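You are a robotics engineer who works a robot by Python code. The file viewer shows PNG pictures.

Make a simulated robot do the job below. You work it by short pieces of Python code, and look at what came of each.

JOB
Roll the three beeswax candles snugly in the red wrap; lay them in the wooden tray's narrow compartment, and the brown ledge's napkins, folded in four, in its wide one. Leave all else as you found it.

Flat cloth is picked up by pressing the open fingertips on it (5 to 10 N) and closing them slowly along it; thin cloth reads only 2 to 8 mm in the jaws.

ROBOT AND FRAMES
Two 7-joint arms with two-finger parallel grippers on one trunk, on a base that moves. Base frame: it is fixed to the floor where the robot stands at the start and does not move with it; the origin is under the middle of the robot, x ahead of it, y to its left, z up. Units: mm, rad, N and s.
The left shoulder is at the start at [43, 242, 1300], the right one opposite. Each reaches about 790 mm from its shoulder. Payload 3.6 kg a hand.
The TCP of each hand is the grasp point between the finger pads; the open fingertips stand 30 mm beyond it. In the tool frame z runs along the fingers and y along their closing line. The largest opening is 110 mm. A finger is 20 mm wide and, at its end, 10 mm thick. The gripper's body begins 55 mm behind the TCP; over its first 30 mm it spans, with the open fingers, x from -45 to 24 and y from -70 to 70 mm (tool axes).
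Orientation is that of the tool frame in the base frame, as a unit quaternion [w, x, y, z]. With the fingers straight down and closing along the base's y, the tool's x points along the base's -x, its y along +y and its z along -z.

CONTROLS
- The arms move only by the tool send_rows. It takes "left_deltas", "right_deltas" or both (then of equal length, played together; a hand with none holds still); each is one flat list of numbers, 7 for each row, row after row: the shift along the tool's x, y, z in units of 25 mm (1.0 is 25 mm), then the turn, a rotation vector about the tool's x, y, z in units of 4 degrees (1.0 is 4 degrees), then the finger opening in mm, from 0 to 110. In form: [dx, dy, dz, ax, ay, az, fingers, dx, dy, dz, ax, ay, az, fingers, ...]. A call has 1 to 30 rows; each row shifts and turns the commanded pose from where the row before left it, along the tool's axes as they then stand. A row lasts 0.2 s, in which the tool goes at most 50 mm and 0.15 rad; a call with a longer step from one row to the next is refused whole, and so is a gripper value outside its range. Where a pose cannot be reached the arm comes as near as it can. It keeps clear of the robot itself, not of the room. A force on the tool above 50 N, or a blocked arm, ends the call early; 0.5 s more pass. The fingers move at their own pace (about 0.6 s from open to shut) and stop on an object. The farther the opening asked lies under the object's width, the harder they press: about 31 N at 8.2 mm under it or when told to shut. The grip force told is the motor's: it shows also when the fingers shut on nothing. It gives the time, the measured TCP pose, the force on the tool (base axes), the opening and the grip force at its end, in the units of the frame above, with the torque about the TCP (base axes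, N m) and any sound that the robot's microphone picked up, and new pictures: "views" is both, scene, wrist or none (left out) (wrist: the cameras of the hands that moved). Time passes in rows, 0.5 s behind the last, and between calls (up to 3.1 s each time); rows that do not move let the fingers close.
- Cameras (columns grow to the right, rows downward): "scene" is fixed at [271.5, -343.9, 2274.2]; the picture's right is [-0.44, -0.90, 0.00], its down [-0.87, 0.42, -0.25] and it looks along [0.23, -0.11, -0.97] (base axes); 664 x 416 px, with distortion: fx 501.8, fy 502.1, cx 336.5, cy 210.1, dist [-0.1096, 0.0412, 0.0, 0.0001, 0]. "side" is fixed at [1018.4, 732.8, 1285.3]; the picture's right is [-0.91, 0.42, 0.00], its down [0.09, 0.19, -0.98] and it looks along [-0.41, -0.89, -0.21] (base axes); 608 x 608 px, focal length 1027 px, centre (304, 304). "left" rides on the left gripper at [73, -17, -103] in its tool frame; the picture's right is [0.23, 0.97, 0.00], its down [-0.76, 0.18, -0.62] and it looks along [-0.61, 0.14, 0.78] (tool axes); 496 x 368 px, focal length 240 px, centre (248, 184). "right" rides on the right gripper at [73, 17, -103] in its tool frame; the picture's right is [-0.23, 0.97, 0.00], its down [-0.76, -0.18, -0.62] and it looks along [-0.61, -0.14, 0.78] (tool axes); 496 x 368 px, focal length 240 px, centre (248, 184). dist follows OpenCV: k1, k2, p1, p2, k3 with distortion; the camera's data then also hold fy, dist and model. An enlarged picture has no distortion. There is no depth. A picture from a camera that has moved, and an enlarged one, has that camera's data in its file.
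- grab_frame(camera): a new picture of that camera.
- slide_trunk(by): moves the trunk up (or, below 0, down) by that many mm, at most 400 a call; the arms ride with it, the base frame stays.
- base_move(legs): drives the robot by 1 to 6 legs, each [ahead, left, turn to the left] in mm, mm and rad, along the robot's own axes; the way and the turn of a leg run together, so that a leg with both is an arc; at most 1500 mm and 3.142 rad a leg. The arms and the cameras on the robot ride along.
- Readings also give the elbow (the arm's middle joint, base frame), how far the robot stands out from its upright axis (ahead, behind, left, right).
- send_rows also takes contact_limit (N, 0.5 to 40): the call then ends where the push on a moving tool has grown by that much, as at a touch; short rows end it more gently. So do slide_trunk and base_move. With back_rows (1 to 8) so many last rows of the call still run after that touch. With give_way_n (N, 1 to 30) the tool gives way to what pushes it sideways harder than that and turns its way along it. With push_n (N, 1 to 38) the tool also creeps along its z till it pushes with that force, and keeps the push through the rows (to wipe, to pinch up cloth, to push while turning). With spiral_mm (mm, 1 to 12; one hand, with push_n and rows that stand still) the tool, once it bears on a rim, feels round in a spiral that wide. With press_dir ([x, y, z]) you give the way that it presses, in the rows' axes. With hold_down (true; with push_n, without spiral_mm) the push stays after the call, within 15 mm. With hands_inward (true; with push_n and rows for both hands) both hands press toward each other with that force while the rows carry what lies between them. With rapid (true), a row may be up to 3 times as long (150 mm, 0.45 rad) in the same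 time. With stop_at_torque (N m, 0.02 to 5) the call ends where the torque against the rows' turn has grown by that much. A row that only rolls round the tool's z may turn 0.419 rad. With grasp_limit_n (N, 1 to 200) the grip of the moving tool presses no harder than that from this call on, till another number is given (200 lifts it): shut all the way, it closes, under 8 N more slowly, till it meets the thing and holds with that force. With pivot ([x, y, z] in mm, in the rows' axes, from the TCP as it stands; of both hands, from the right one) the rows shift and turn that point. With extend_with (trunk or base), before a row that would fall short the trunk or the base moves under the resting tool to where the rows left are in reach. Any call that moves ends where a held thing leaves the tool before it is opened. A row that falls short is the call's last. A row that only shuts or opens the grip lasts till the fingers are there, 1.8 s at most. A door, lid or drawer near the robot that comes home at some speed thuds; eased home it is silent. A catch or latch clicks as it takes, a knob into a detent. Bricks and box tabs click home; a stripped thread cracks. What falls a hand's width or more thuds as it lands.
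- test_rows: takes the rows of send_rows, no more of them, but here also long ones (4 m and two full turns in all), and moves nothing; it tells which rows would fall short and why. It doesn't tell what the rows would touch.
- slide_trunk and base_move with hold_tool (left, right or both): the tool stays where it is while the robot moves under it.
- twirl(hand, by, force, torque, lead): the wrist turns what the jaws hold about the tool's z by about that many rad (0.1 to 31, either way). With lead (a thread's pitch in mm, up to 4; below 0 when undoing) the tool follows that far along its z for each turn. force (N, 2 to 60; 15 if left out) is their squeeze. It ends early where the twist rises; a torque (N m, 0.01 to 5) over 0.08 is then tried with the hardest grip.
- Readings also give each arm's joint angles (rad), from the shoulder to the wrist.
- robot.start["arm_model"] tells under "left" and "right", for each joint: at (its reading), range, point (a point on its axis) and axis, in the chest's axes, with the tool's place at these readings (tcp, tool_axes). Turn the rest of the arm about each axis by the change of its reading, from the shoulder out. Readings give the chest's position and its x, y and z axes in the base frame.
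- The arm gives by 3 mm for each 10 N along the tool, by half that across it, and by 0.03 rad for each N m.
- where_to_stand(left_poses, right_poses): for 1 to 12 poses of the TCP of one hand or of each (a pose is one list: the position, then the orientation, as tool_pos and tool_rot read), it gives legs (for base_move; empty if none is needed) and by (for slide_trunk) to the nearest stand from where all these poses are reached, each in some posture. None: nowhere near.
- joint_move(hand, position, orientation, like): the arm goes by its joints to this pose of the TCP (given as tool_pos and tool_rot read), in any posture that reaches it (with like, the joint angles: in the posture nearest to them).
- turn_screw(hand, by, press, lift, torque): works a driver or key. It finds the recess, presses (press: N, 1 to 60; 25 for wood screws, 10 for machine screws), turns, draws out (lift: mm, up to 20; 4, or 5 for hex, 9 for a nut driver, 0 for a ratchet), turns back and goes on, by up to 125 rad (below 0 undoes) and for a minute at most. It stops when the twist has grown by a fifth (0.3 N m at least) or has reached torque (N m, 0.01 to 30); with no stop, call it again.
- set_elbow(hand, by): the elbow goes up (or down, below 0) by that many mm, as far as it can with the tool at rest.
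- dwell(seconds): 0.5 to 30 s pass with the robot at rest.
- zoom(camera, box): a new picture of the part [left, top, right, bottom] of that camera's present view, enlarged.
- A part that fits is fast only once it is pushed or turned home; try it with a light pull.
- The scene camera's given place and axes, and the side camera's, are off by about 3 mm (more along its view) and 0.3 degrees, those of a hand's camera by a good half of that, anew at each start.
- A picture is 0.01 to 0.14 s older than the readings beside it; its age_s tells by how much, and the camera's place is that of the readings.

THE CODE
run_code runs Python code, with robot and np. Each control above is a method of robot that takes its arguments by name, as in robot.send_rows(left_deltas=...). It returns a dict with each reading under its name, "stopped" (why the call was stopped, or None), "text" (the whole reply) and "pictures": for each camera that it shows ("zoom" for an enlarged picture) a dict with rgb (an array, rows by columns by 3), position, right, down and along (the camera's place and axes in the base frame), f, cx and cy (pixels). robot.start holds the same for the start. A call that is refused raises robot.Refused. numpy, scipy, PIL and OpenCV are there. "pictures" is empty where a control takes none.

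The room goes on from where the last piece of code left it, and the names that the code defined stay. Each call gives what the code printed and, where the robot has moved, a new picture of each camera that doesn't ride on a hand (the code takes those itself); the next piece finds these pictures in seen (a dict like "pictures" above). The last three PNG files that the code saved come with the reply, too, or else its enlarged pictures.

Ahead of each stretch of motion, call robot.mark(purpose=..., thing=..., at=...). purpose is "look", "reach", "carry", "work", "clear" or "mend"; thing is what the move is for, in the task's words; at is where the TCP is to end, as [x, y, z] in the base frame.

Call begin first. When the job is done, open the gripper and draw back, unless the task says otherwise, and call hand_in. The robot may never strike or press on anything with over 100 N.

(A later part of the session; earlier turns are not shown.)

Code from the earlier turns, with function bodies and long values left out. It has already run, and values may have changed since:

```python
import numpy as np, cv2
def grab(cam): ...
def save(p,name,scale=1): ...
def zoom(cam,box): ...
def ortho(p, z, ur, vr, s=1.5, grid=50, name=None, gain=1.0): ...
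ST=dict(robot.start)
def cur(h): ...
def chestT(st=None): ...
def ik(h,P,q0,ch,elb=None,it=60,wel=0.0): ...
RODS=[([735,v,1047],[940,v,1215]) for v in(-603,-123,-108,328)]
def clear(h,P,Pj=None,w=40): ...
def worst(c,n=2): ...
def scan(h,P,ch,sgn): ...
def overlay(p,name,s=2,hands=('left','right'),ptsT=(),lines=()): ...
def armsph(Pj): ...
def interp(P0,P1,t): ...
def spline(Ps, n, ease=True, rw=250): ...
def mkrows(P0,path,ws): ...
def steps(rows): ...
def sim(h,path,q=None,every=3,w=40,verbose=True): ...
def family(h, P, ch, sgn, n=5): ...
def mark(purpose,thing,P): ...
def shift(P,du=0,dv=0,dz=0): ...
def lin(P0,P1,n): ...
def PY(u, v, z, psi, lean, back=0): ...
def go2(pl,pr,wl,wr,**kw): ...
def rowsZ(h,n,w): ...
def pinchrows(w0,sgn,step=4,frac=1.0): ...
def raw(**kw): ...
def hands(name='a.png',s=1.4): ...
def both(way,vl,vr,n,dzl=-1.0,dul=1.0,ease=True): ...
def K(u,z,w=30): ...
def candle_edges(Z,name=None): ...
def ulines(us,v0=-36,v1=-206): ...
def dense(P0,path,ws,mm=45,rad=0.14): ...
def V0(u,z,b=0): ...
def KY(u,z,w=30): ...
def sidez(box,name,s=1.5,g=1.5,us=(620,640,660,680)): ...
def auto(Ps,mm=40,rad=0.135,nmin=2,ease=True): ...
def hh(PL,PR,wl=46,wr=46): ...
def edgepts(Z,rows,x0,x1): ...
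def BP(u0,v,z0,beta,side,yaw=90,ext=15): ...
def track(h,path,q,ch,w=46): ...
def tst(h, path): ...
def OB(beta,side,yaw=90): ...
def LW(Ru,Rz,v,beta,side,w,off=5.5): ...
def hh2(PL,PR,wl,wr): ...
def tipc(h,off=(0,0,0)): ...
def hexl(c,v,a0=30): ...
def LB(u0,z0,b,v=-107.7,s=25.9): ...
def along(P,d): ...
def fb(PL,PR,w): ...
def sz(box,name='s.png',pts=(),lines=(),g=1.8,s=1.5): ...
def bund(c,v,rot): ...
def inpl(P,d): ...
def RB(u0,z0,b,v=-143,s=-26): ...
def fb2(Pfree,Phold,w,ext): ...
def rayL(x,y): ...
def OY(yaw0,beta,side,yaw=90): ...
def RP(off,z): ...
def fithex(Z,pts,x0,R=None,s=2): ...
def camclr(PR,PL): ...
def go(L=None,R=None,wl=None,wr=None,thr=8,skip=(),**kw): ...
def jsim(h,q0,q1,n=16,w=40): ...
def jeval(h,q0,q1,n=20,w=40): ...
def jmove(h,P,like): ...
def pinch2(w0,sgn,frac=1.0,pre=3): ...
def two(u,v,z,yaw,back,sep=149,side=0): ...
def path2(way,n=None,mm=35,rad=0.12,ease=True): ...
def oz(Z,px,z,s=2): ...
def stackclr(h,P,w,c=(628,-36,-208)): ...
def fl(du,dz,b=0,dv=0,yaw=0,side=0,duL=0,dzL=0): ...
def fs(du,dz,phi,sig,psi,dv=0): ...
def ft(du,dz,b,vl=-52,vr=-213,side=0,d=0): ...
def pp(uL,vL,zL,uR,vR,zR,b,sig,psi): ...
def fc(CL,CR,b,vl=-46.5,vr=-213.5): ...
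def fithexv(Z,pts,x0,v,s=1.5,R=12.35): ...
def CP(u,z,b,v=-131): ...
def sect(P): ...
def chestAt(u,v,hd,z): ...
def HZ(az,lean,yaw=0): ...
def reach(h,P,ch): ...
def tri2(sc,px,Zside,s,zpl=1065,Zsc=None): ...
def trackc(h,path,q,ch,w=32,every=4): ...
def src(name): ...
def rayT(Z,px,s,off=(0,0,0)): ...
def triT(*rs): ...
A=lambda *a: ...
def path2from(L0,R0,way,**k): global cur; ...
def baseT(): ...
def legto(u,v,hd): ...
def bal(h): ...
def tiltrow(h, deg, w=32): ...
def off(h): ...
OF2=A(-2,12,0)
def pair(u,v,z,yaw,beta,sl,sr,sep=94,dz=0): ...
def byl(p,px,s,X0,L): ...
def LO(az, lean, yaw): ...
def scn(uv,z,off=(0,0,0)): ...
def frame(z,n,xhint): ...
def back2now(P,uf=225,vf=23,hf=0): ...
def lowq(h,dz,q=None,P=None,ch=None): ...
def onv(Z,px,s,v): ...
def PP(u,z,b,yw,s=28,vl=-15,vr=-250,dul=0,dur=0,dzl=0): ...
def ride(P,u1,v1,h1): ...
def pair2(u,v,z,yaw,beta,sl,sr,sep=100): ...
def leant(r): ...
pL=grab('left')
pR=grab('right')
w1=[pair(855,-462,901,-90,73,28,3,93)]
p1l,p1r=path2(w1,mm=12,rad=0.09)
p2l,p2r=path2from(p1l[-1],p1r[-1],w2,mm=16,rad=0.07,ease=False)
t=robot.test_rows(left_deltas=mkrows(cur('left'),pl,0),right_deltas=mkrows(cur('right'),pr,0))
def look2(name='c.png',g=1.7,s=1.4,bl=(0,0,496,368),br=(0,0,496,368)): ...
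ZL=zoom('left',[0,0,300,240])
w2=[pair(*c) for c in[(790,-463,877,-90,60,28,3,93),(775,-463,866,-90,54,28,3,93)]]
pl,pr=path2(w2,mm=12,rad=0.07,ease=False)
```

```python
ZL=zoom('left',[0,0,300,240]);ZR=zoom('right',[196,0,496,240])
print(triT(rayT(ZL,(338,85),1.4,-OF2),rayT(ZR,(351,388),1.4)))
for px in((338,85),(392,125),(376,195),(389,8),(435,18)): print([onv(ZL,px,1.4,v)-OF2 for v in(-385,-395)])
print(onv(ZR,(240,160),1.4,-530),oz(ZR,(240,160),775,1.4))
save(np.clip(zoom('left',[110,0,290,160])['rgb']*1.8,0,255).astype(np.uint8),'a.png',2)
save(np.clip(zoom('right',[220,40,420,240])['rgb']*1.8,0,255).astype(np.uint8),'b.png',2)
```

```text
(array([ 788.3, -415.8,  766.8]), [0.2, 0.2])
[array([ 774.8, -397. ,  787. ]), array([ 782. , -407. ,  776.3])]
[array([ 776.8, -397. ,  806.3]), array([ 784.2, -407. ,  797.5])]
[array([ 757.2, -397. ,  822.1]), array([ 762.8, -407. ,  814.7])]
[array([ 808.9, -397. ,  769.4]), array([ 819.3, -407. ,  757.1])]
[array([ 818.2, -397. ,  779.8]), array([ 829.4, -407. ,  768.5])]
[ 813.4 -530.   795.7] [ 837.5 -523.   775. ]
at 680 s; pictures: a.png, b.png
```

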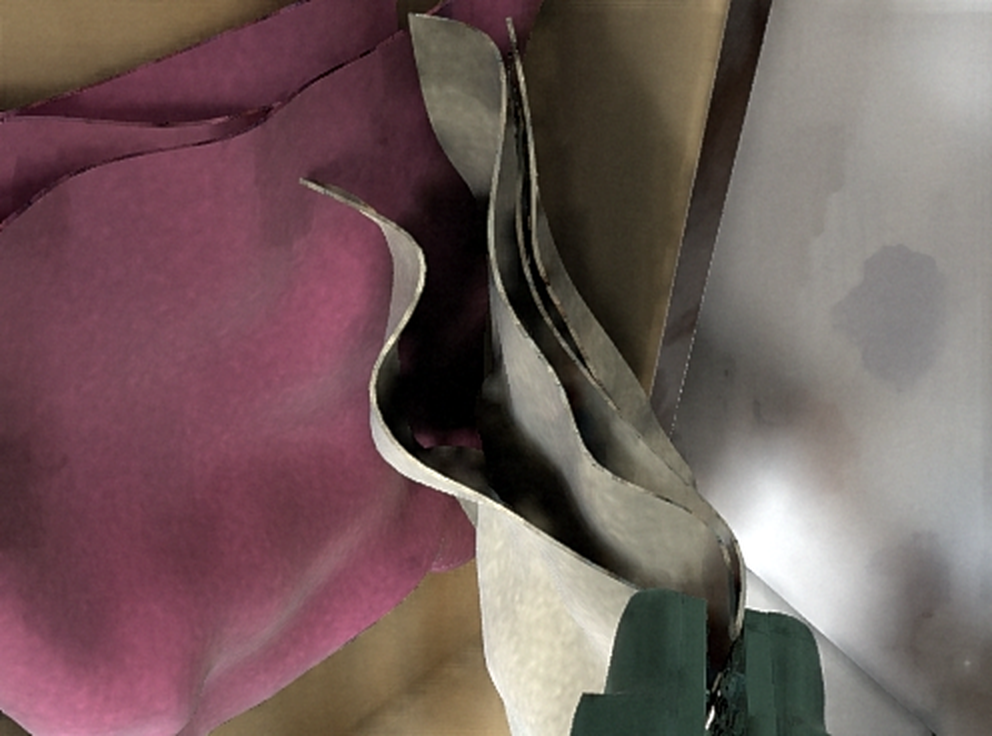

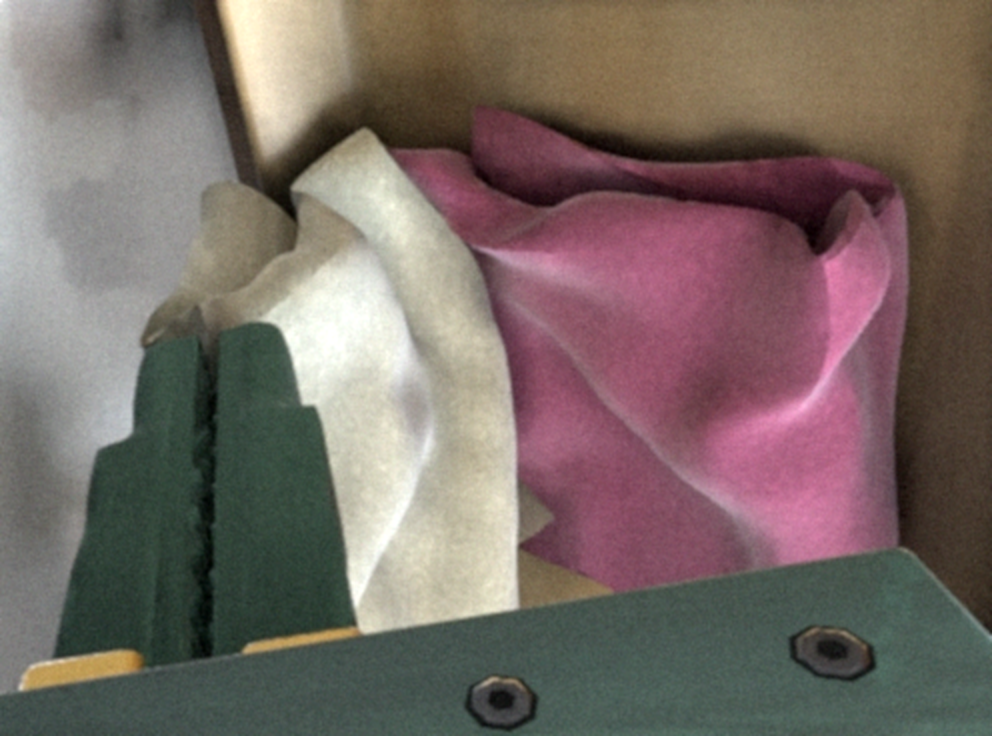

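```python
c,Ax=chestT();cA=chestAt(200,-50,-21,1201);cB=chestAt(200,-50,-21,1141)
ch4=(c+cB[0]-cA[0],Ax@cA[1].T@cB[1]);print(ch4[0])
qs={}
for h in('left','right'):
    q=np.array(ST[h+'_joint angles'])
    for f in np.linspace(0.25,1,4):
        q,e,Pj=ik(h,cur(h),q,(c+f*(ch4[0]-c),ch4[1]))
    qs[h]=q;print(h,e,Pj[3].round(),q.round(2),worst(clear(h,cur(h),Pj,4)))
W3=[pair(*c) for c in[(805,-463,896,-90,68,28,3,93),(850,-463,916,-90,79,28,3,93),(895,-463,919,-90,81,28,3,93)]]
a3,b3=path2(W3,mm=22,rad=0.09)
ql=trackc('left',a3,qs['left'],ch4,w=4,every=3);qr=trackc('right',b3,qs['right'],ch4,w=4,every=3)
W4=[pair(*c) for c in[(893,-463,892,-90,79,28,3,93),(850,-463,880,-90,74,28,3,93),(800,-463,868,-90,62,28,3,93),(760,-463,840,-90,44,28,3,93),(728,-463,808,-90,29,28,3,93)]]
a4,b4=path2from(a3[-1],b3[-1],W4,mm=22,rad=0.09)
trackc('left',a4,ql,ch4,w=4,every=3);trackc('right',b4,qr,ch4,w=4,every=3);
```

```text
[ 264.9  -73.3 1141.1]
left 0.0007597617473779084 [ 617.  -17. 1035.] [ 1.4 -0.1 -1.6  1.2  0.6 -1.3  0.6] [('ledge', (21, 'a9')), ('bluenap', (31, 'a9'))]
right 0.0005003829074971732 [ 313. -522.  944.] [ 0.9  0.6 -0.6  1.6  0.9 -1.1 -1. ] [('wallR', (30, 'h3')), ('ledge', (35, 'h10'))]
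0 [ 776. -405.  872.] e0 elb [ 617.  -17. 1036.] [1.42, -0.11, -1.66, 1.16, 0.55, -1.28, 0.59]
3 [ 807. -404.  899.] e0 elb [ 616.  -22. 1042.] [1.45, -0.13, -1.73, 1.1, 0.37, -1.27, 0.63]
6 [ 866. -404.  918.] e0 elb [ 608.  -36. 1048.] [1.48, -0.19, -1.83, 0.83, 0.16, -1.08, 0.67]
8 [ 893. -404.  919.] e0 elb [ 597.  -50. 1048.] [1.47, -0.24, -1.87, 0.64, 0.11, -0.93, 0.68]
left min [('ledge', (5, 'a13', 8)), ('bluenap', (28, 'a11', 6)), ('roll', (48, 'h9', 0))]
0 [ 778. -510.  872.] e0 elb [ 311. -521.  941.] [0.85, 0.59, -0.62, 1.57, 0.86, -1.0, -1.05]
3 [ 809. -510.  899.] e0 elb [ 318. -507.  931.] [0.82, 0.53, -0.58, 1.5, 0.68, -0.71, -1.14]
6 [ 868. -510.  918.] e0 elb [ 363. -483.  940.] [0.94, 0.4, -0.62, 1.21, 0.58, -0.37, -1.28]
8 [ 895. -510.  919.] e0 elb [ 389. -475.  958.] [1.04, 0.35, -0.69, 1.04, 0.6, -0.26, -1.34]
right min [('ledge', (23, 'h10', 4)), ('wallR', (30, 'h3', 0)), ('frame', (51, 'a9', 0))]
0 [ 893. -404.  907.] e0 elb [ 591.  -54. 1042.] [1.45, -0.26, -1.88, 0.59, 0.09, -0.89, 0.69]
3 [ 870. -404.  884.] e0 elb [ 596.  -45. 1036.] [1.43, -0.23, -1.85, 0.71, 0.15, -0.97, 0.68]
6 [ 807. -404.  871.] e0 elb [ 611.  -24. 1034.] [1.42, -0.14, -1.73, 1.04, 0.39, -1.19, 0.62]
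9 [ 770. -404.  850.] e0 elb [ 615.  -17. 1032.] [1.41, -0.12, -1.64, 1.13, 0.64, -1.22, 0.54]
12 [ 744. -404.  827.] e0 elb [ 614.  -16. 1028.] [1.39, -0.11, -1.58, 1.13, 0.84, -1.2, 0.47]
15 [ 726. -404.  808.] e0 elb [ 611.  -16. 1022.] [1.36, -0.11, -1.55, 1.1, 0.96, -1.17, 0.41]
left min [('ledge', (12, 'a13', 0)), ('roll', (26, 'h9', 15)), ('bluenap', (33, 'a9', 9))]
0 [ 895. -510.  907.] e0 elb [ 390. -474.  957.] [1.04, 0.35, -0.71, 1.01, 0.61, -0.23, -1.35]
3 [ 872. -510.  884.] e0 elb [ 370. -480.  943.] [0.96, 0.39, -0.68, 1.12, 0.61, -0.35, -1.3]
6 [ 809. -510.  871.] e0 elb [ 323. -506.  933.] [0.84, 0.53, -0.62, 1.45, 0.72, -0.75, -1.14]
9 [ 772. -510.  850.] e0 elb [ 319. -522.  947.] [0.88, 0.59, -0.66, 1.53, 0.93, -1.11, -1.04]
12 [ 746. -510.  827.] e0 elb [ 328. -526.  957.] [0.94, 0.59, -0.71, 1.51, 1.1, -1.37, -0.97]
15 [ 728. -510.  808.] e0 elb [ 336. -525.  962.] [0.97, 0.58, -0.75, 1.46, 1.2, -1.52, -0.93]
right min [('ledge', (23, 'h0', 15)), ('wallR', (30, 'h3', 0)), ('roll', (41, 'h23', 15))]
at 680 s; pictures: none, as the robot has not moved
```

```python
w1=[pair(*c) for c in[(797,-463,888,-90,63,28,3,93),(828,-463,901,-90,71,28,3,93),(855,-463,899,-90,73,28,3,93),(851,-463,884,-90,73,28,3,93),(842,-463,876,-90,73,28,3,93)]]
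pl,pr=path2(w1,mm=16,rad=0.07);print(len(pl))
ql=sim('left',pl,w=4,every=5);qr=sim('right',pr,w=4,every=5)
t=robot.test_rows(left_deltas=mkrows(cur('left'),pl,0),right_deltas=mkrows(cur('right'),pr,0));print(t['text'][:300])
if 'every row' in t['text']:
    mark('mend','beige napkin',pr[-1])
    r=go(L=pl,R=pr,wl=0,wr=0,thr=16)
look2(bl=(0,0,300,240),br=(196,0,496,240))
```

```text
13
0 [ 775. -405.  870.] e0 elb [ 578.  -31. 1076.] [1.3, -0.2, -1.75, 0.89, 0.44, -1.05, 0.59] [('ledge', (38, 'h0')), ('roll', (47, 'h9'))]
5 [ 811. -404.  897.] e0 elb [ 573.  -39. 1080.] [1.32, -0.23, -1.82, 0.78, 0.25, -1.02, 0.66] [('ledge', (27, 'h24')), ('bluenap', (60, 'a12'))]
10 [ 850. -404.  885.] e6 elb [ 532.  -64. 1057.] [1.17, -0.36, -1.46, 0.36, -0.34, -0.71, 0.57] [('ledge', (39, 'a15')), ('tray', (44, 'h9'))]
12 [ 840. -404.  876.] e64 elb [ 524.  -58. 1039.] [1.06, -0.36, -1.06, 0.33, -0.71, -0.69, 0.46] [('tray', (35, 'h9')), ('ledge', (52, 'h0'))]
left min [('ledge', (24, 'h0', 8)), ('tray', (35, 'h9', 12)), ('roll', (47, 'h9', 0)), ('bluenap', (60, 'a12', 5))]
0 [ 777. -510.  870.] e0 elb [ 307. -500.  992.] [0.79, 0.53, -0.67, 1.37, 0.8, -0.81, -1.18] [('wallR', (30, 'h3')), ('ledge', (33, 'h10'))]
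5 [ 813. -510.  897.] e0 elb [ 321. -486.  988.] [0.81, 0.47, -0.65, 1.26, 0.68, -0.53, -1.27] [('ledge', (24, 'h10')), ('wallR', (30, 'h3'))]
10 [ 852. -510.  885.] e0 elb [ 358. -469. 1002.] [0.92, 0.37, -0.77, 0.96, 0.7, -0.22, -1.42] [('wallR', (30, 'h3')), ('ledge', (42, 'h0'))]
12 [ 842. -510.  876.] e0 elb [ 349. -469.  994.] [0.88, 0.38, -0.74, 0.99, 0.67, -0.21, -1.42] [('wallR', (30, 'h3')), ('tray', (40, 'h23'))]
right min [('ledge', (24, 'h10', 5)), ('wallR', (30, 'h3', 0)), ('tray', (40, 'h23', 12)), ('roll', (52, 'h26', 12))]
every row is in reach
stopped: None t 683.4
l tip [ 840.  -403.   876.8] yaw/back/side [-146.9   57.3   61.3] w 3.2 gf 5.1 F [ 0.2 -1.3 -0.1] elb [ 519.  -73. 1058.] q [1.16, -0.41, -1.56, 0.28, -0.32, -0.7, 0.66]
r tip [ 842.  -509.   876.2] yaw/back/side [81.4 72.8  9.1] w 1.8 gf 31.0 F [-0.   1.5  0.1] elb [ 348. -471.  997.] q [0.88, 0.39, -0.77, 0.99, 0.68, -0.21, -1.41]
["left joints allow a turn about the tool's z of: [3.665, -2.269]", "right joints allow a turn about the tool's z of: [5.934, -4.538]", 'stops so far: 2']
left err [0.  1.5 0.8] [('tray', (36, 'h9')), ('ledge', (50, 'a15')), ('roll', (55, 'h8'))]
right err [0.  0.5 0.2] [('wallR', (30, 'h3')), ('tray', (40, 'h23')), ('roll', (52, 'h26'))]
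at 683 s; pictures: scene, side, c.png
```

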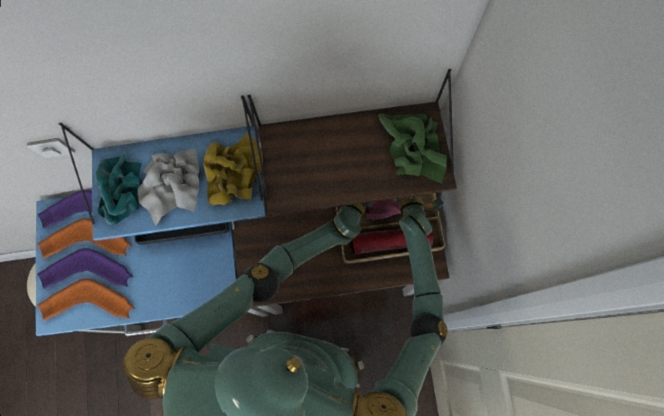

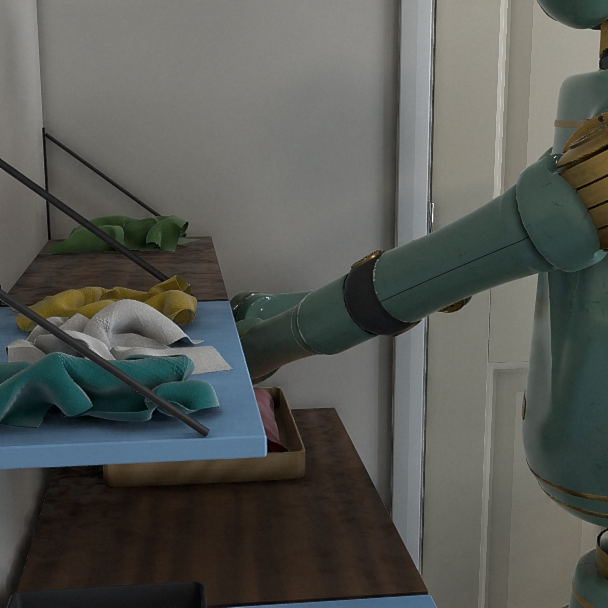

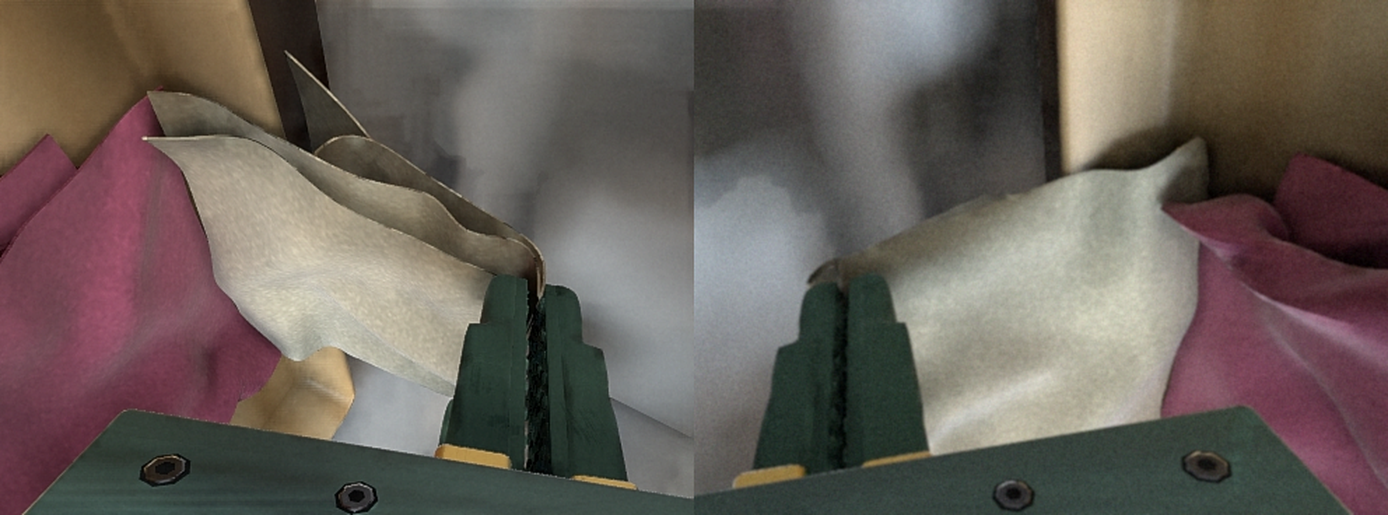

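```python
w2=[pair(*c) for c in[(820,-463,879,-90,68,28,3,93),(798,-463,880,-90,62,28,3,93),(778,-463,874,-90,55,28,3,93)]]
pl,pr=path2(w2,mm=14,rad=0.07);print(len(pl))
t=robot.test_rows(left_deltas=mkrows(cur('left'),pl,0),right_deltas=mkrows(cur('right'),pr,0));print(t['text'][:300])
if 'every row' in t['text']:
    mark('carry','beige napkin',pair(724,-463,808,-90,28,28,3,93)[1])
    r=go(L=pl,R=pr,wl=0,wr=0,thr=16)
look2(bl=(0,0,300,240),br=(196,0,496,240))
```

```text
6
every row is in reach
stopped: None t 685.1
l tip [ 776.2 -406.2  872.7] yaw/back/side [-123.7   46.5   42.6] w 3.2 gf 5.0 F [ 0.1 -0.6  0. ] elb [ 552.  -25. 1032.] q [1.09, -0.21, -1.31, 0.89, 0.18, -1.06, 0.28]
r tip [ 778.  -508.8  873.6] yaw/back/side [85.4 55.1  5.3] w 1.8 gf 31.1 F [0.2 0.4 0.3] elb [ 308. -496.  989.] q [0.78, 0.51, -0.64, 1.38, 0.8, -0.85, -1.18]
["left joints allow a turn about the tool's z of: [4.014, -1.745]", "right joints allow a turn about the tool's z of: [3.84, -4.014]", 'stops so far: 2']
left err [ 0.2 -1.7 -1.3] [('ledge', (35, 'h0')), ('roll', (51, 'h9')), ('tray', (61, 'h9'))]
right err [ 0.   0.7 -0.4] [('ledge', (30, 'h10')), ('wallR', (31, 'h3')), ('roll', (59, 'h23'))]
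at 685 s; pictures: scene, side, c.png
```

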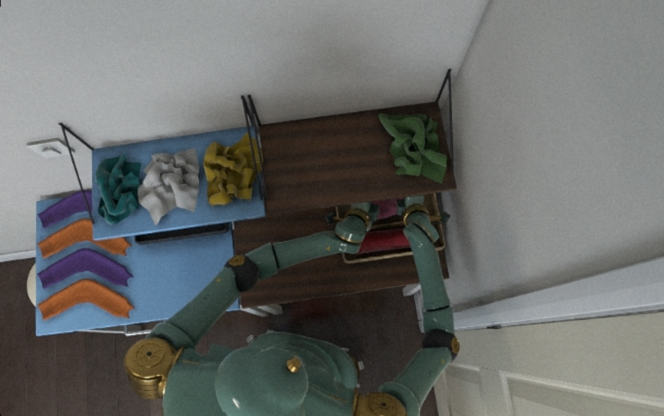

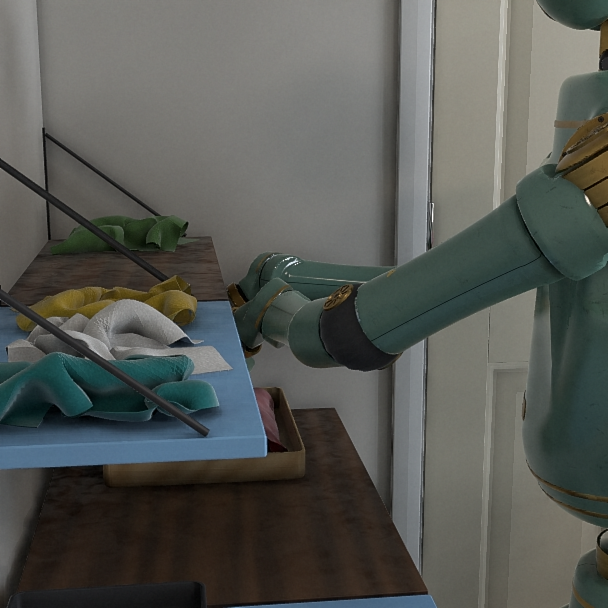

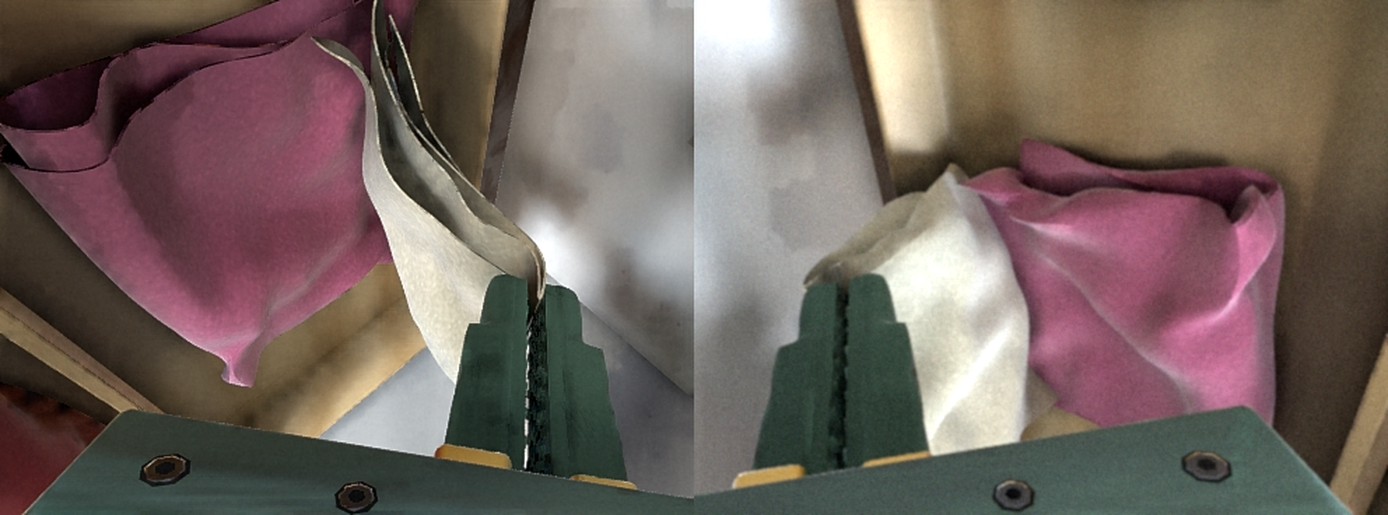

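```python
ZL=zoom('left',[0,0,300,240]);ZR=zoom('right',[196,0,496,240])
print(triT(rayT(ZL,(313,38),1.4,-OF2),rayT(ZR,(366,402),1.4)),onv(ZL,(389,15),1.4,-388)-OF2)
w2=[pair(*c) for c in[(757,-463,852,-90,45,28,3,93),(735,-463,826,-90,35,28,3,93),(718,-463,808,-90,29,28,3,93)]]
pl,pr=path2(w2,mm=14,rad=0.07);print(len(pl))
ql=sim('left',pl,w=14,every=5);qr=sim('right',pr,w=14,every=5)
t=robot.test_rows(left_deltas=mkrows(cur('left'),pl,0),right_deltas=mkrows(cur('right'),pr,0));print(t['text'][:300])
if 'every row' in t['text']:
    r=go(L=pl,R=pr,wl=0,wr=0,thr=16)
look2()
```

```text
(array([ 790.7, -403.8,  768. ]), [0.2, 0.2]) [ 813.9 -400.   776.2]
9
0 [ 772. -406.  869.] e0 elb [ 553.  -24. 1031.] [1.09, -0.21, -1.3, 0.9, 0.22, -1.07, 0.27] [('ledge', (34, 'h0')), ('roll', (50, 'h9'))]
5 [ 737. -404.  831.] e0 elb [ 548.  -24. 1025.] [1.05, -0.22, -1.22, 0.89, 0.5, -1.08, 0.15] [('ledge', (30, 'h0')), ('roll', (37, 'h9'))]
8 [ 716. -404.  808.] e0 elb [ 542.  -26. 1021.] [1.03, -0.24, -1.19, 0.86, 0.61, -1.08, 0.1] [('roll', (26, 'h9')), ('ledge', (34, 'h0'))]
left min [('roll', (26, 'h9', 8)), ('ledge', (30, 'h0', 4)), ('tray', (38, 'h9', 8)), ('bluenap', (80, 'a12', 0))]
0 [ 774. -509.  870.] e0 elb [ 309. -497.  991.] [0.79, 0.52, -0.65, 1.37, 0.83, -0.88, -1.18] [('ledge', (31, 'h10')), ('wallR', (31, 'h3'))]
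5 [ 739. -510.  831.] e0 elb [ 319. -501. 1001.] [0.85, 0.52, -0.71, 1.34, 1.01, -1.21, -1.11] [('wallR', (30, 'h3')), ('ledge', (34, 'h0'))]
8 [ 718. -510.  808.] e0 elb [ 322. -500. 1002.] [0.86, 0.52, -0.73, 1.3, 1.08, -1.34, -1.08] [('wallR', (30, 'h3')), ('ledge', (32, 'h0'))]
right min [('wallR', (30, 'h3', 1)), ('ledge', (31, 'h10', 0)), ('roll', (41, 'h23', 8)), ('tray', (53, 'h23', 8))]
every row is in reach
stopped: None t 687.7
l tip [ 715.7 -404.   807.9] yaw/back/side [-104.4   25.2   31. ] w 3.2 gf 4.6 F [ 0.  -0.7  0.1] elb [ 540.  -26. 1020.] q [1.02, -0.24, -1.17, 0.86, 0.61, -1.09, 0.09]
r tip [ 718.2 -509.9  808.2] yaw/back/side [88.5 28.8  3.6] w 1.8 gf 30.9 F [0.2 0.6 0.2] elb [ 323. -501. 1003.] q [0.86, 0.52, -0.74, 1.3, 1.08, -1.34, -1.08]
["left joints allow a turn about the tool's z of: [3.491, -1.571]", "right joints allow a turn about the tool's z of: [5.061, -2.094]", 'stops so far: 2']
left err [-0.3  0.5 -0.1] [('roll', (26, 'h9')), ('ledge', (34, 'h0')), ('tray', (38, 'h9'))]
right err [ 0.2 -0.4  0.2] [('wallR', (30, 'h3')), ('ledge', (31, 'h0')), ('roll', (41, 'h23'))]
at 688 s; pictures: scene, side, c.png
```

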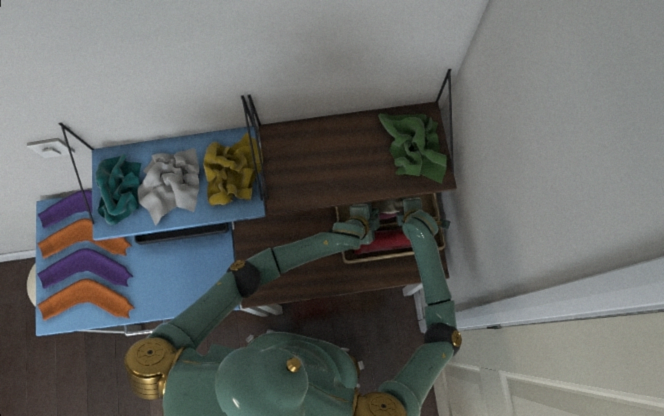

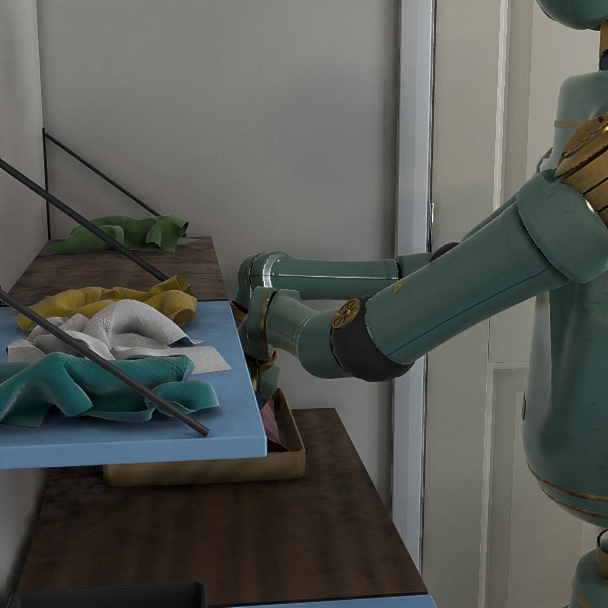

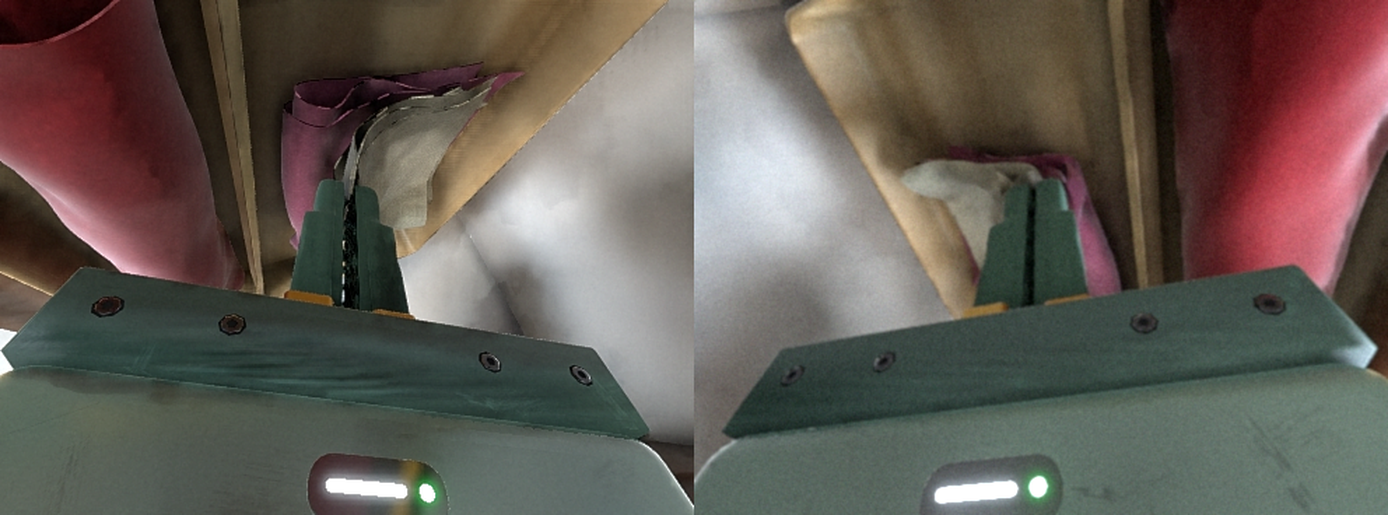

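```python
L0,R0=cur('left'),cur('right')
w1=[((A(705,-398,824),L0[1]),(A(707,-511,824),R0[1])),((A(682,-384,858),OB(33,28,-90)),(A(686,-508,858),OB(33,3,90)))]
p1l,p1r=path2(w1,mm=18,rad=0.07)
pl=[L0]*3+p1l;pr=[R0]*3+p1r
ql=sim('left',pl,w=16,every=3);qr=sim('right',pr,w=16,every=3)
t=robot.test_rows(left_deltas=mkrows(L0,pl,16),right_deltas=mkrows(R0,pr,16));print(t['text'][:300])
if 'every row' in t['text']:
    mark('clear','beige napkin',pr[-1])
    r=go(L=pl,R=pr,wl=16,wr=16,thr=16)
look2()
pL=grab('left');pR=grab('right')
I1=ortho(pL,785,(660,890),(-600,-340),s=2.5,grid=50,gain=1.8);I2=ortho(pR,785,(660,890),(-612,-352),s=2.5,grid=50,gain=1.8)
save(np.hstack([np.array(I1),np.array(I2)]),'a.png')
```

```text
0 [ 716. -404.  808.] e0 elb [ 540.  -27. 1020.] [1.02, -0.24, -1.17, 0.85, 0.61, -1.08, 0.09] [('roll', (26, 'h9')), ('ledge', (34, 'h0'))]
3 [ 711. -401.  815.] e0 elb [ 542.  -21. 1016.] [1.01, -0.22, -1.16, 0.93, 0.61, -1.14, 0.12] [('ledge', (34, 'h0')), ('roll', (34, 'h9'))]
6 [ 687. -387.  851.] e0 elb [ 545.    3. 1000.] [0.96, -0.14, -1.15, 1.22, 0.58, -1.37, 0.25] [('ledge', (45, 'h24')), ('roll', (64, 'h9'))]
7 [ 682. -384.  858.] e0 elb [545.   6. 997.] [0.95, -0.13, -1.15, 1.27, 0.58, -1.42, 0.27] [('ledge', (41, 'h24')), ('roll', (70, 'h9'))]
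left min [('roll', (26, 'h9', 0)), ('ledge', (34, 'h0', 0)), ('tray', (38, 'h9', 0)), ('table', (83, 'h9', 0))]
0 [ 718. -510.  808.] e0 elb [ 323. -501. 1003.] [0.86, 0.52, -0.74, 1.3, 1.08, -1.34, -1.08] [('wallR', (30, 'h3')), ('ledge', (31, 'h0'))]
3 [ 713. -511.  816.] e0 elb [ 318. -505. 1005.] [0.86, 0.54, -0.73, 1.34, 1.1, -1.37, -1.06] [('wallR', (29, 'h3')), ('ledge', (34, 'h0'))]
6 [ 690. -509.  851.] e0 elb [ 287. -525. 1008.] [0.8, 0.65, -0.7, 1.56, 1.13, -1.41, -0.96] [('wallR', (30, 'h3')), ('ledge', (38, 'h10'))]
7 [ 686. -508.  858.] e0 elb [ 281. -528. 1008.] [0.79, 0.67, -0.69, 1.6, 1.13, -1.42, -0.94] [('wallR', (32, 'h3')), ('ledge', (36, 'h10'))]
right min [('wallR', (29, 'h3', 3)), ('ledge', (31, 'h0', 0)), ('roll', (41, 'h23', 0)), ('frame', (48, 'a10', 7))]
every row is in reach
stopped: None t 690.3
l tip [ 682.4 -383.6  858.7] yaw/back/side [-107.1   28.9   32.5] w 16.2 gf 0.1 F [-0.1 -0.7  0. ] elb [ 550.    7. 1000.] q [0.96, -0.12, -1.18, 1.28, 0.6, -1.42, 0.29]
r tip [ 685.5 -507.8  857.4] yaw/back/side [88.2 32.9  3.2] w 15.8 gf 0.1 F [0.2 0.4 0.3] elb [ 280. -529. 1009.] q [0.79, 0.67, -0.69, 1.61, 1.14, -1.42, -0.94]
["left joints allow a turn about the tool's z of: [4.189, -1.222]", "right joints allow a turn about the tool's z of: [4.712, -2.094]", 'stops so far: 2']
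left err [0.4 0.4 0.7] [('ledge', (41, 'h24')), ('roll', (70, 'h9')), ('tray', (82, 'h9'))]
right err [-0.5  0.2 -0.6] [('wallR', (31, 'h3')), ('ledge', (36, 'h10')), ('frame', (47, 'a10'))]
at 690 s; pictures: scene, side, c.png, a.png
```

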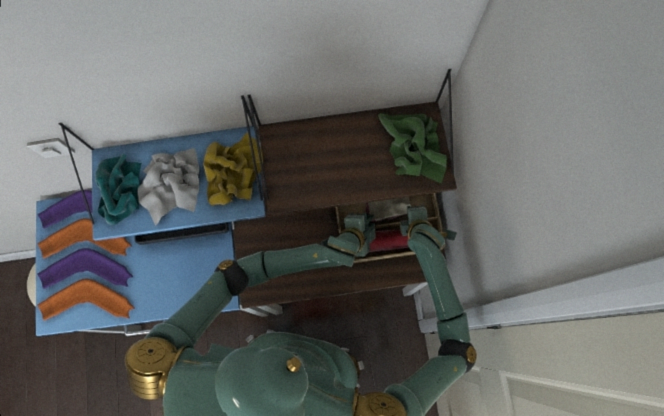

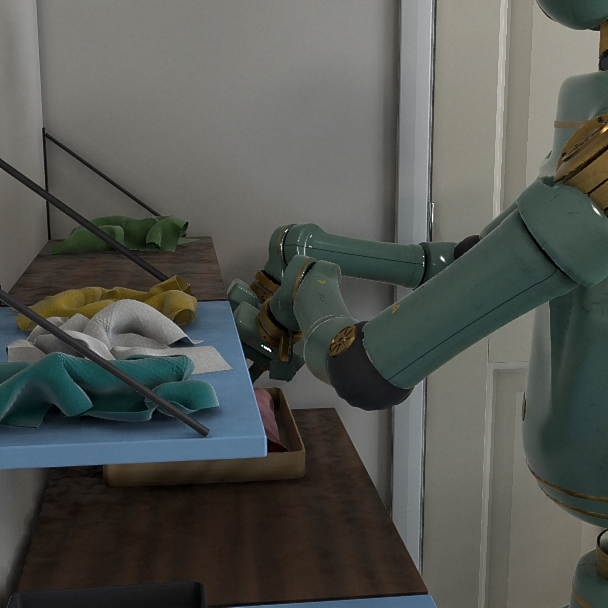

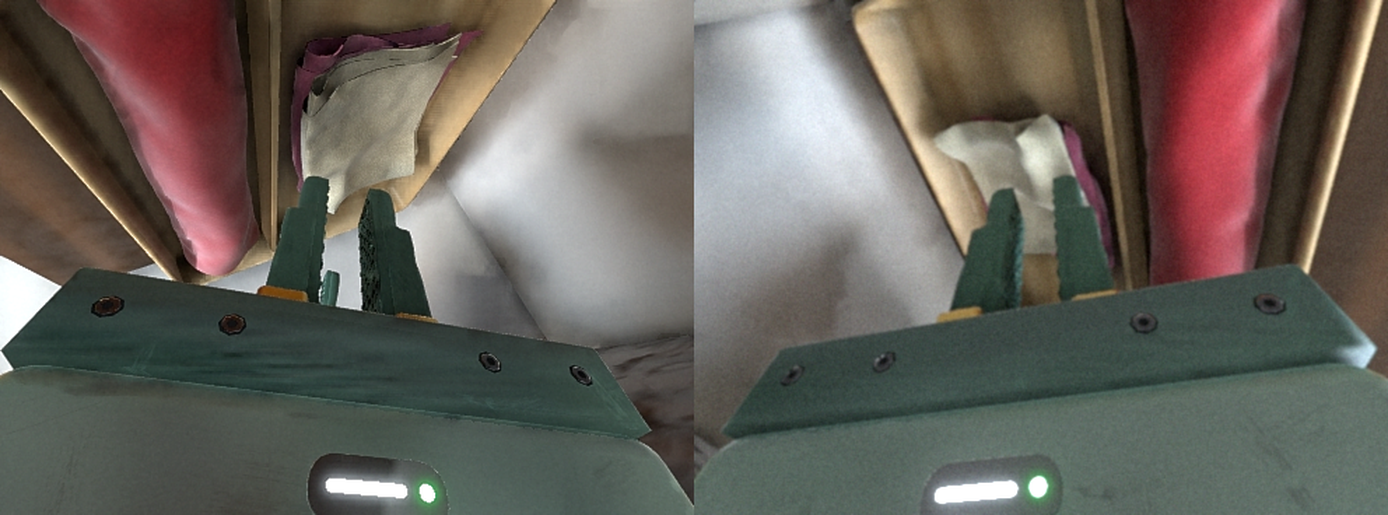

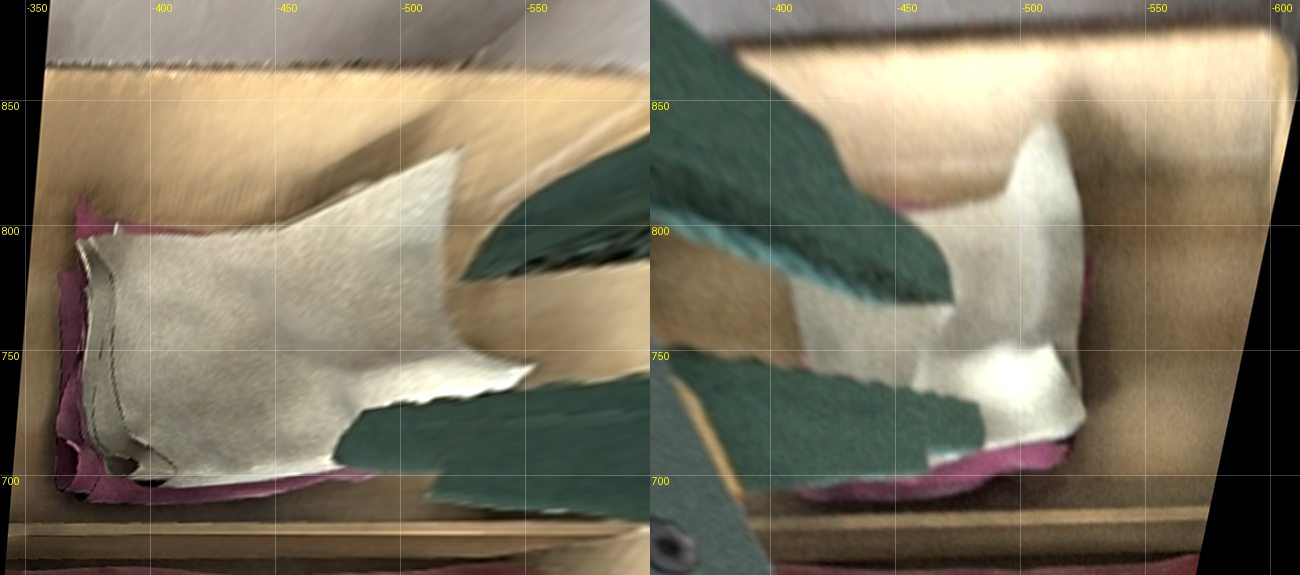

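```python
print(triT(rayT(pL,(332,212),1.4,-OF2),rayT(pR,(353,116),1.4)),triT(rayT(pL,(414,175),1.4,-OF2),rayT(pR,(241,141),1.4)))
look2('c.png',g=1.9,bl=(180,0,380,170),br=(140,50,340,220))
Z=zoom('scene',[335,180,445,250]);ortho(Z,790,(660,800),(-600,-340),s=4,grid=50,name='a.png',gain=2.2)
```

```text
(array([ 723.4, -526.9,  796. ]), [6.8, 6.8]) (array([ 819.9, -517.5,  796.6]), [2.2, 2.2])
at 690 s; pictures: c.png, a.png
```

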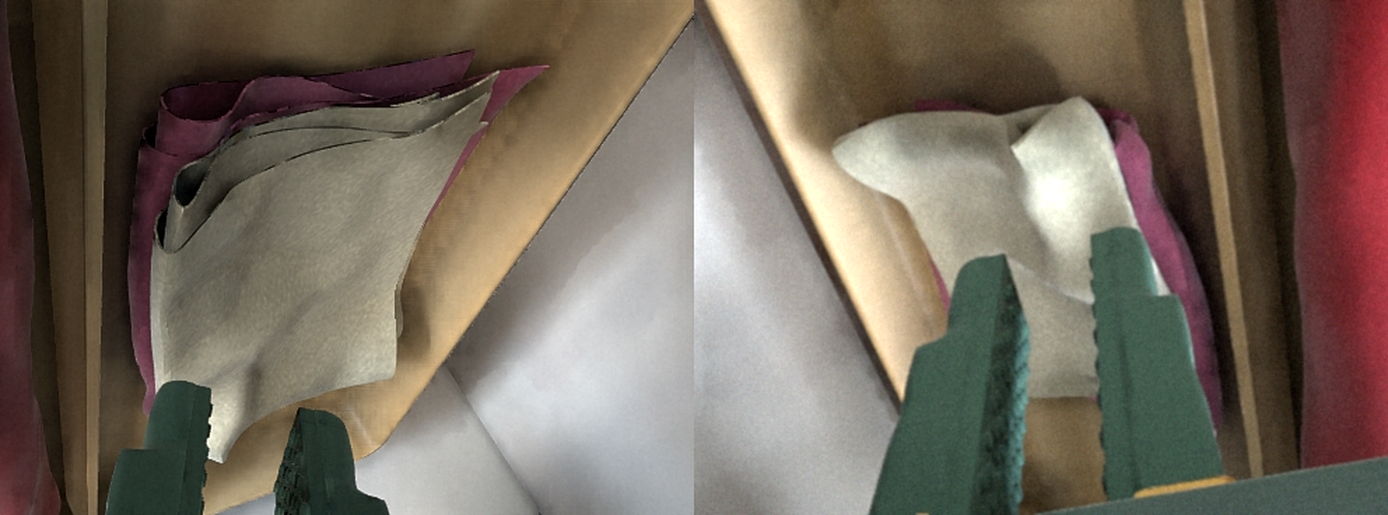

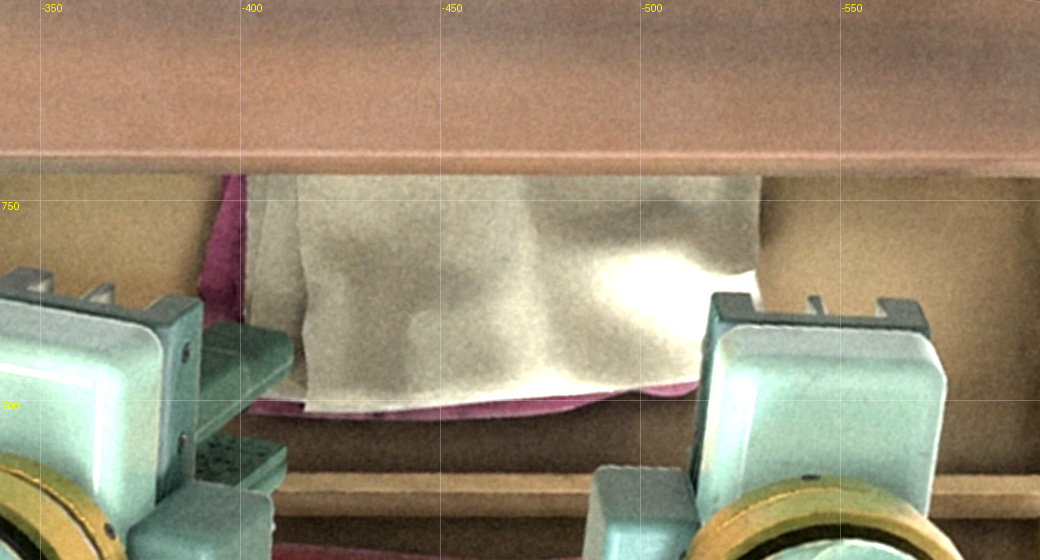

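```python
Z=zoom('scene',[362,98,472,198]);ortho(Z,1052,(670,940),(-630,-390),s=4,grid=50,name='a.png',gain=1.9)
Zs=sz([40,170,230,290],'b.png',g=2.0,s=1.7)
print(RODS)
```

```text
[([735, -603, 1047], [940, -603, 1215]), ([735, -123, 1047], [940, -123, 1215]), ([735, -108, 1047], [940, -108, 1215]), ([735, 328, 1047], [940, 328, 1215])]
at 690 s; pictures: a.png, b.png
```

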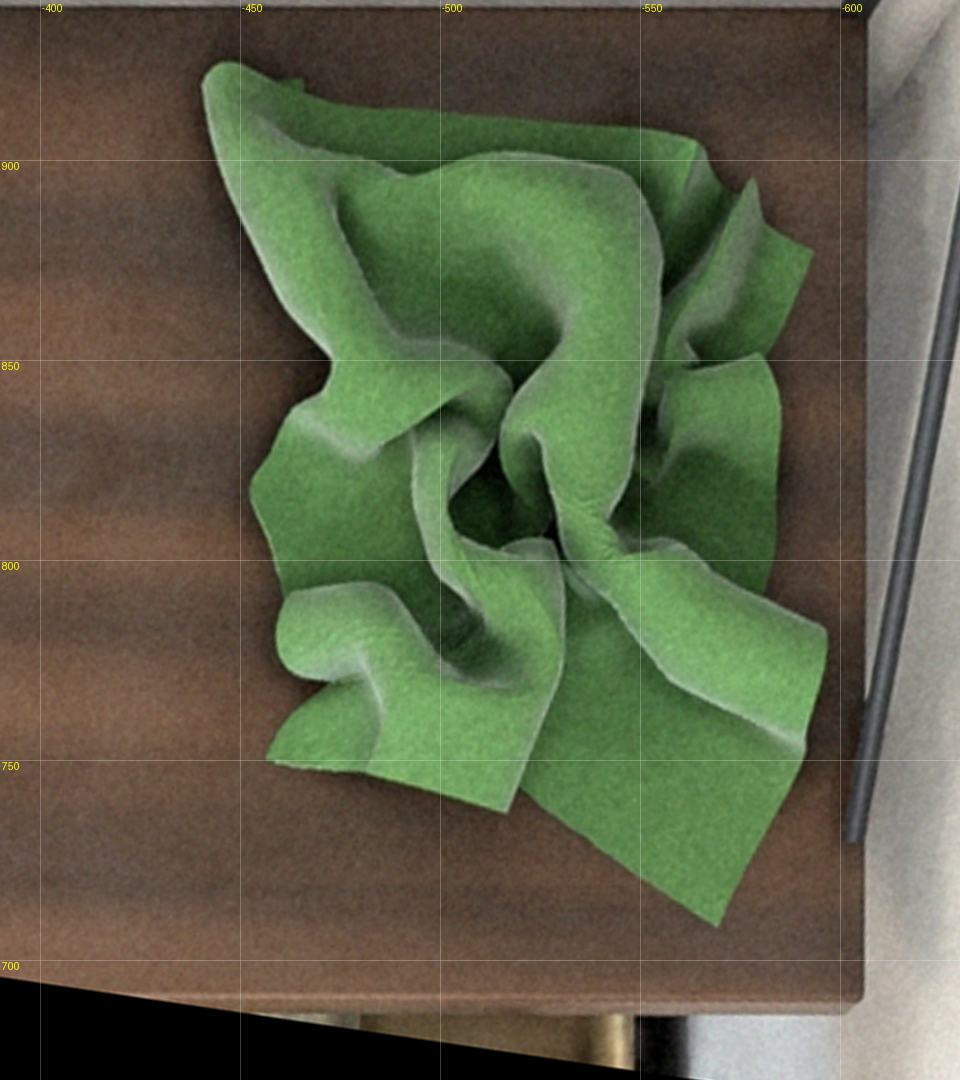

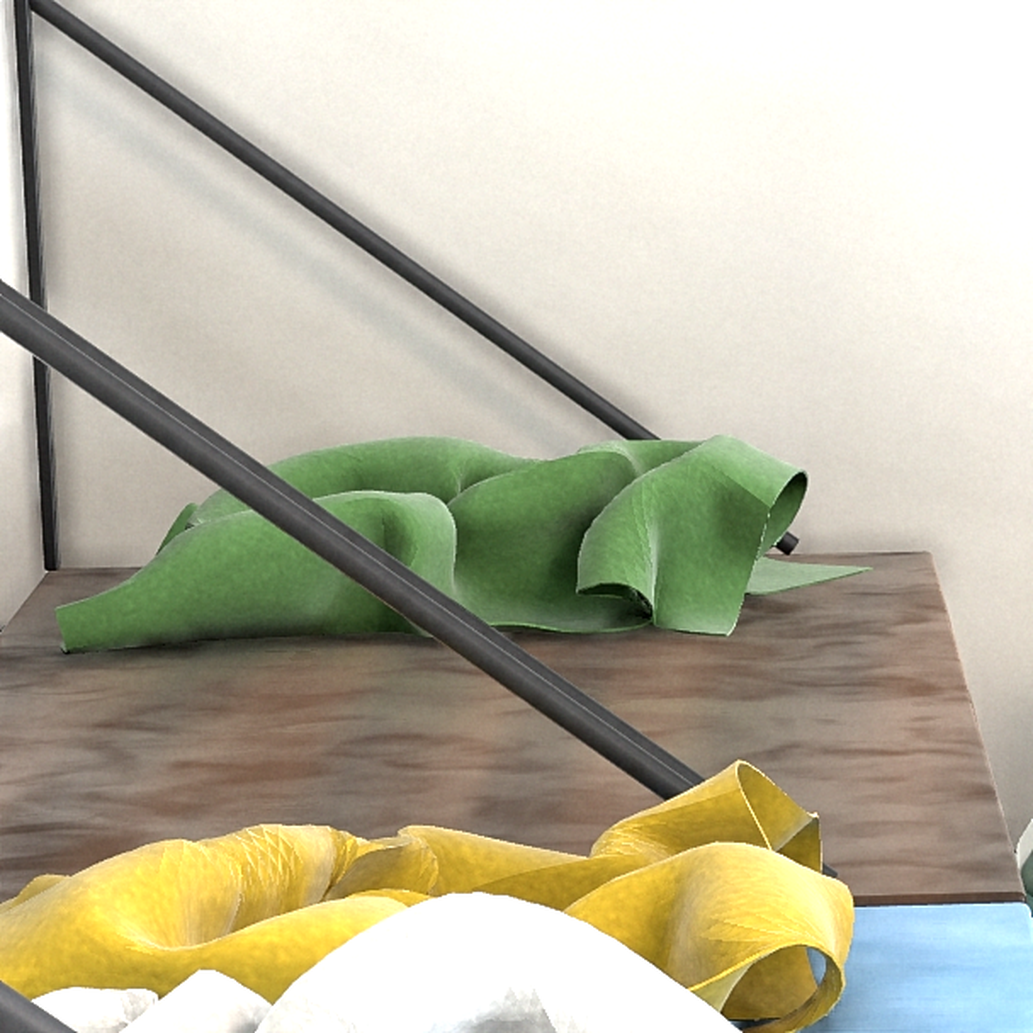

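```python
for nm,px,uv in(('corner',(730,635),(749.5,-456.5)),('edge top',(772,507),(747,-482)),('loop',(805,472),(737.5,-517)),('side edge',(653,627),(768,-472)),('p5',(579,591),(783,-459)),('NR',(871,569),(708.3,-569))):
    print(nm,triT(rayT(Zs,px,1.7),scn(uv,1052)))
Zs2=sz([130,205,210,260],'b.png',g=2.2,s=1.6)
Z=zoom('scene',[392,140,452,190]);ortho(Z,1052,(695,805),(-585,-435),s=7,grid=10,name='a.png',gain=2.0)
```

```text
corner (array([ 752.1, -457.3, 1048.4]), [1.4, 1.4])
edge top (array([ 740.1, -476.9, 1079.4]), [1.6, 1.6])
loop (array([ 730.1, -510.2, 1083.9]), [2.3, 2.3])
side edge (array([ 771.6, -472.9, 1048.2]), [2.3, 2.3])
p5 (array([ 786.8, -458.2, 1059.2]), [6.0, 6.0])
NR (array([ 711.6, -570.3, 1048.1]), [2.2, 2.2])
at 690 s; pictures: b.png, a.png
```

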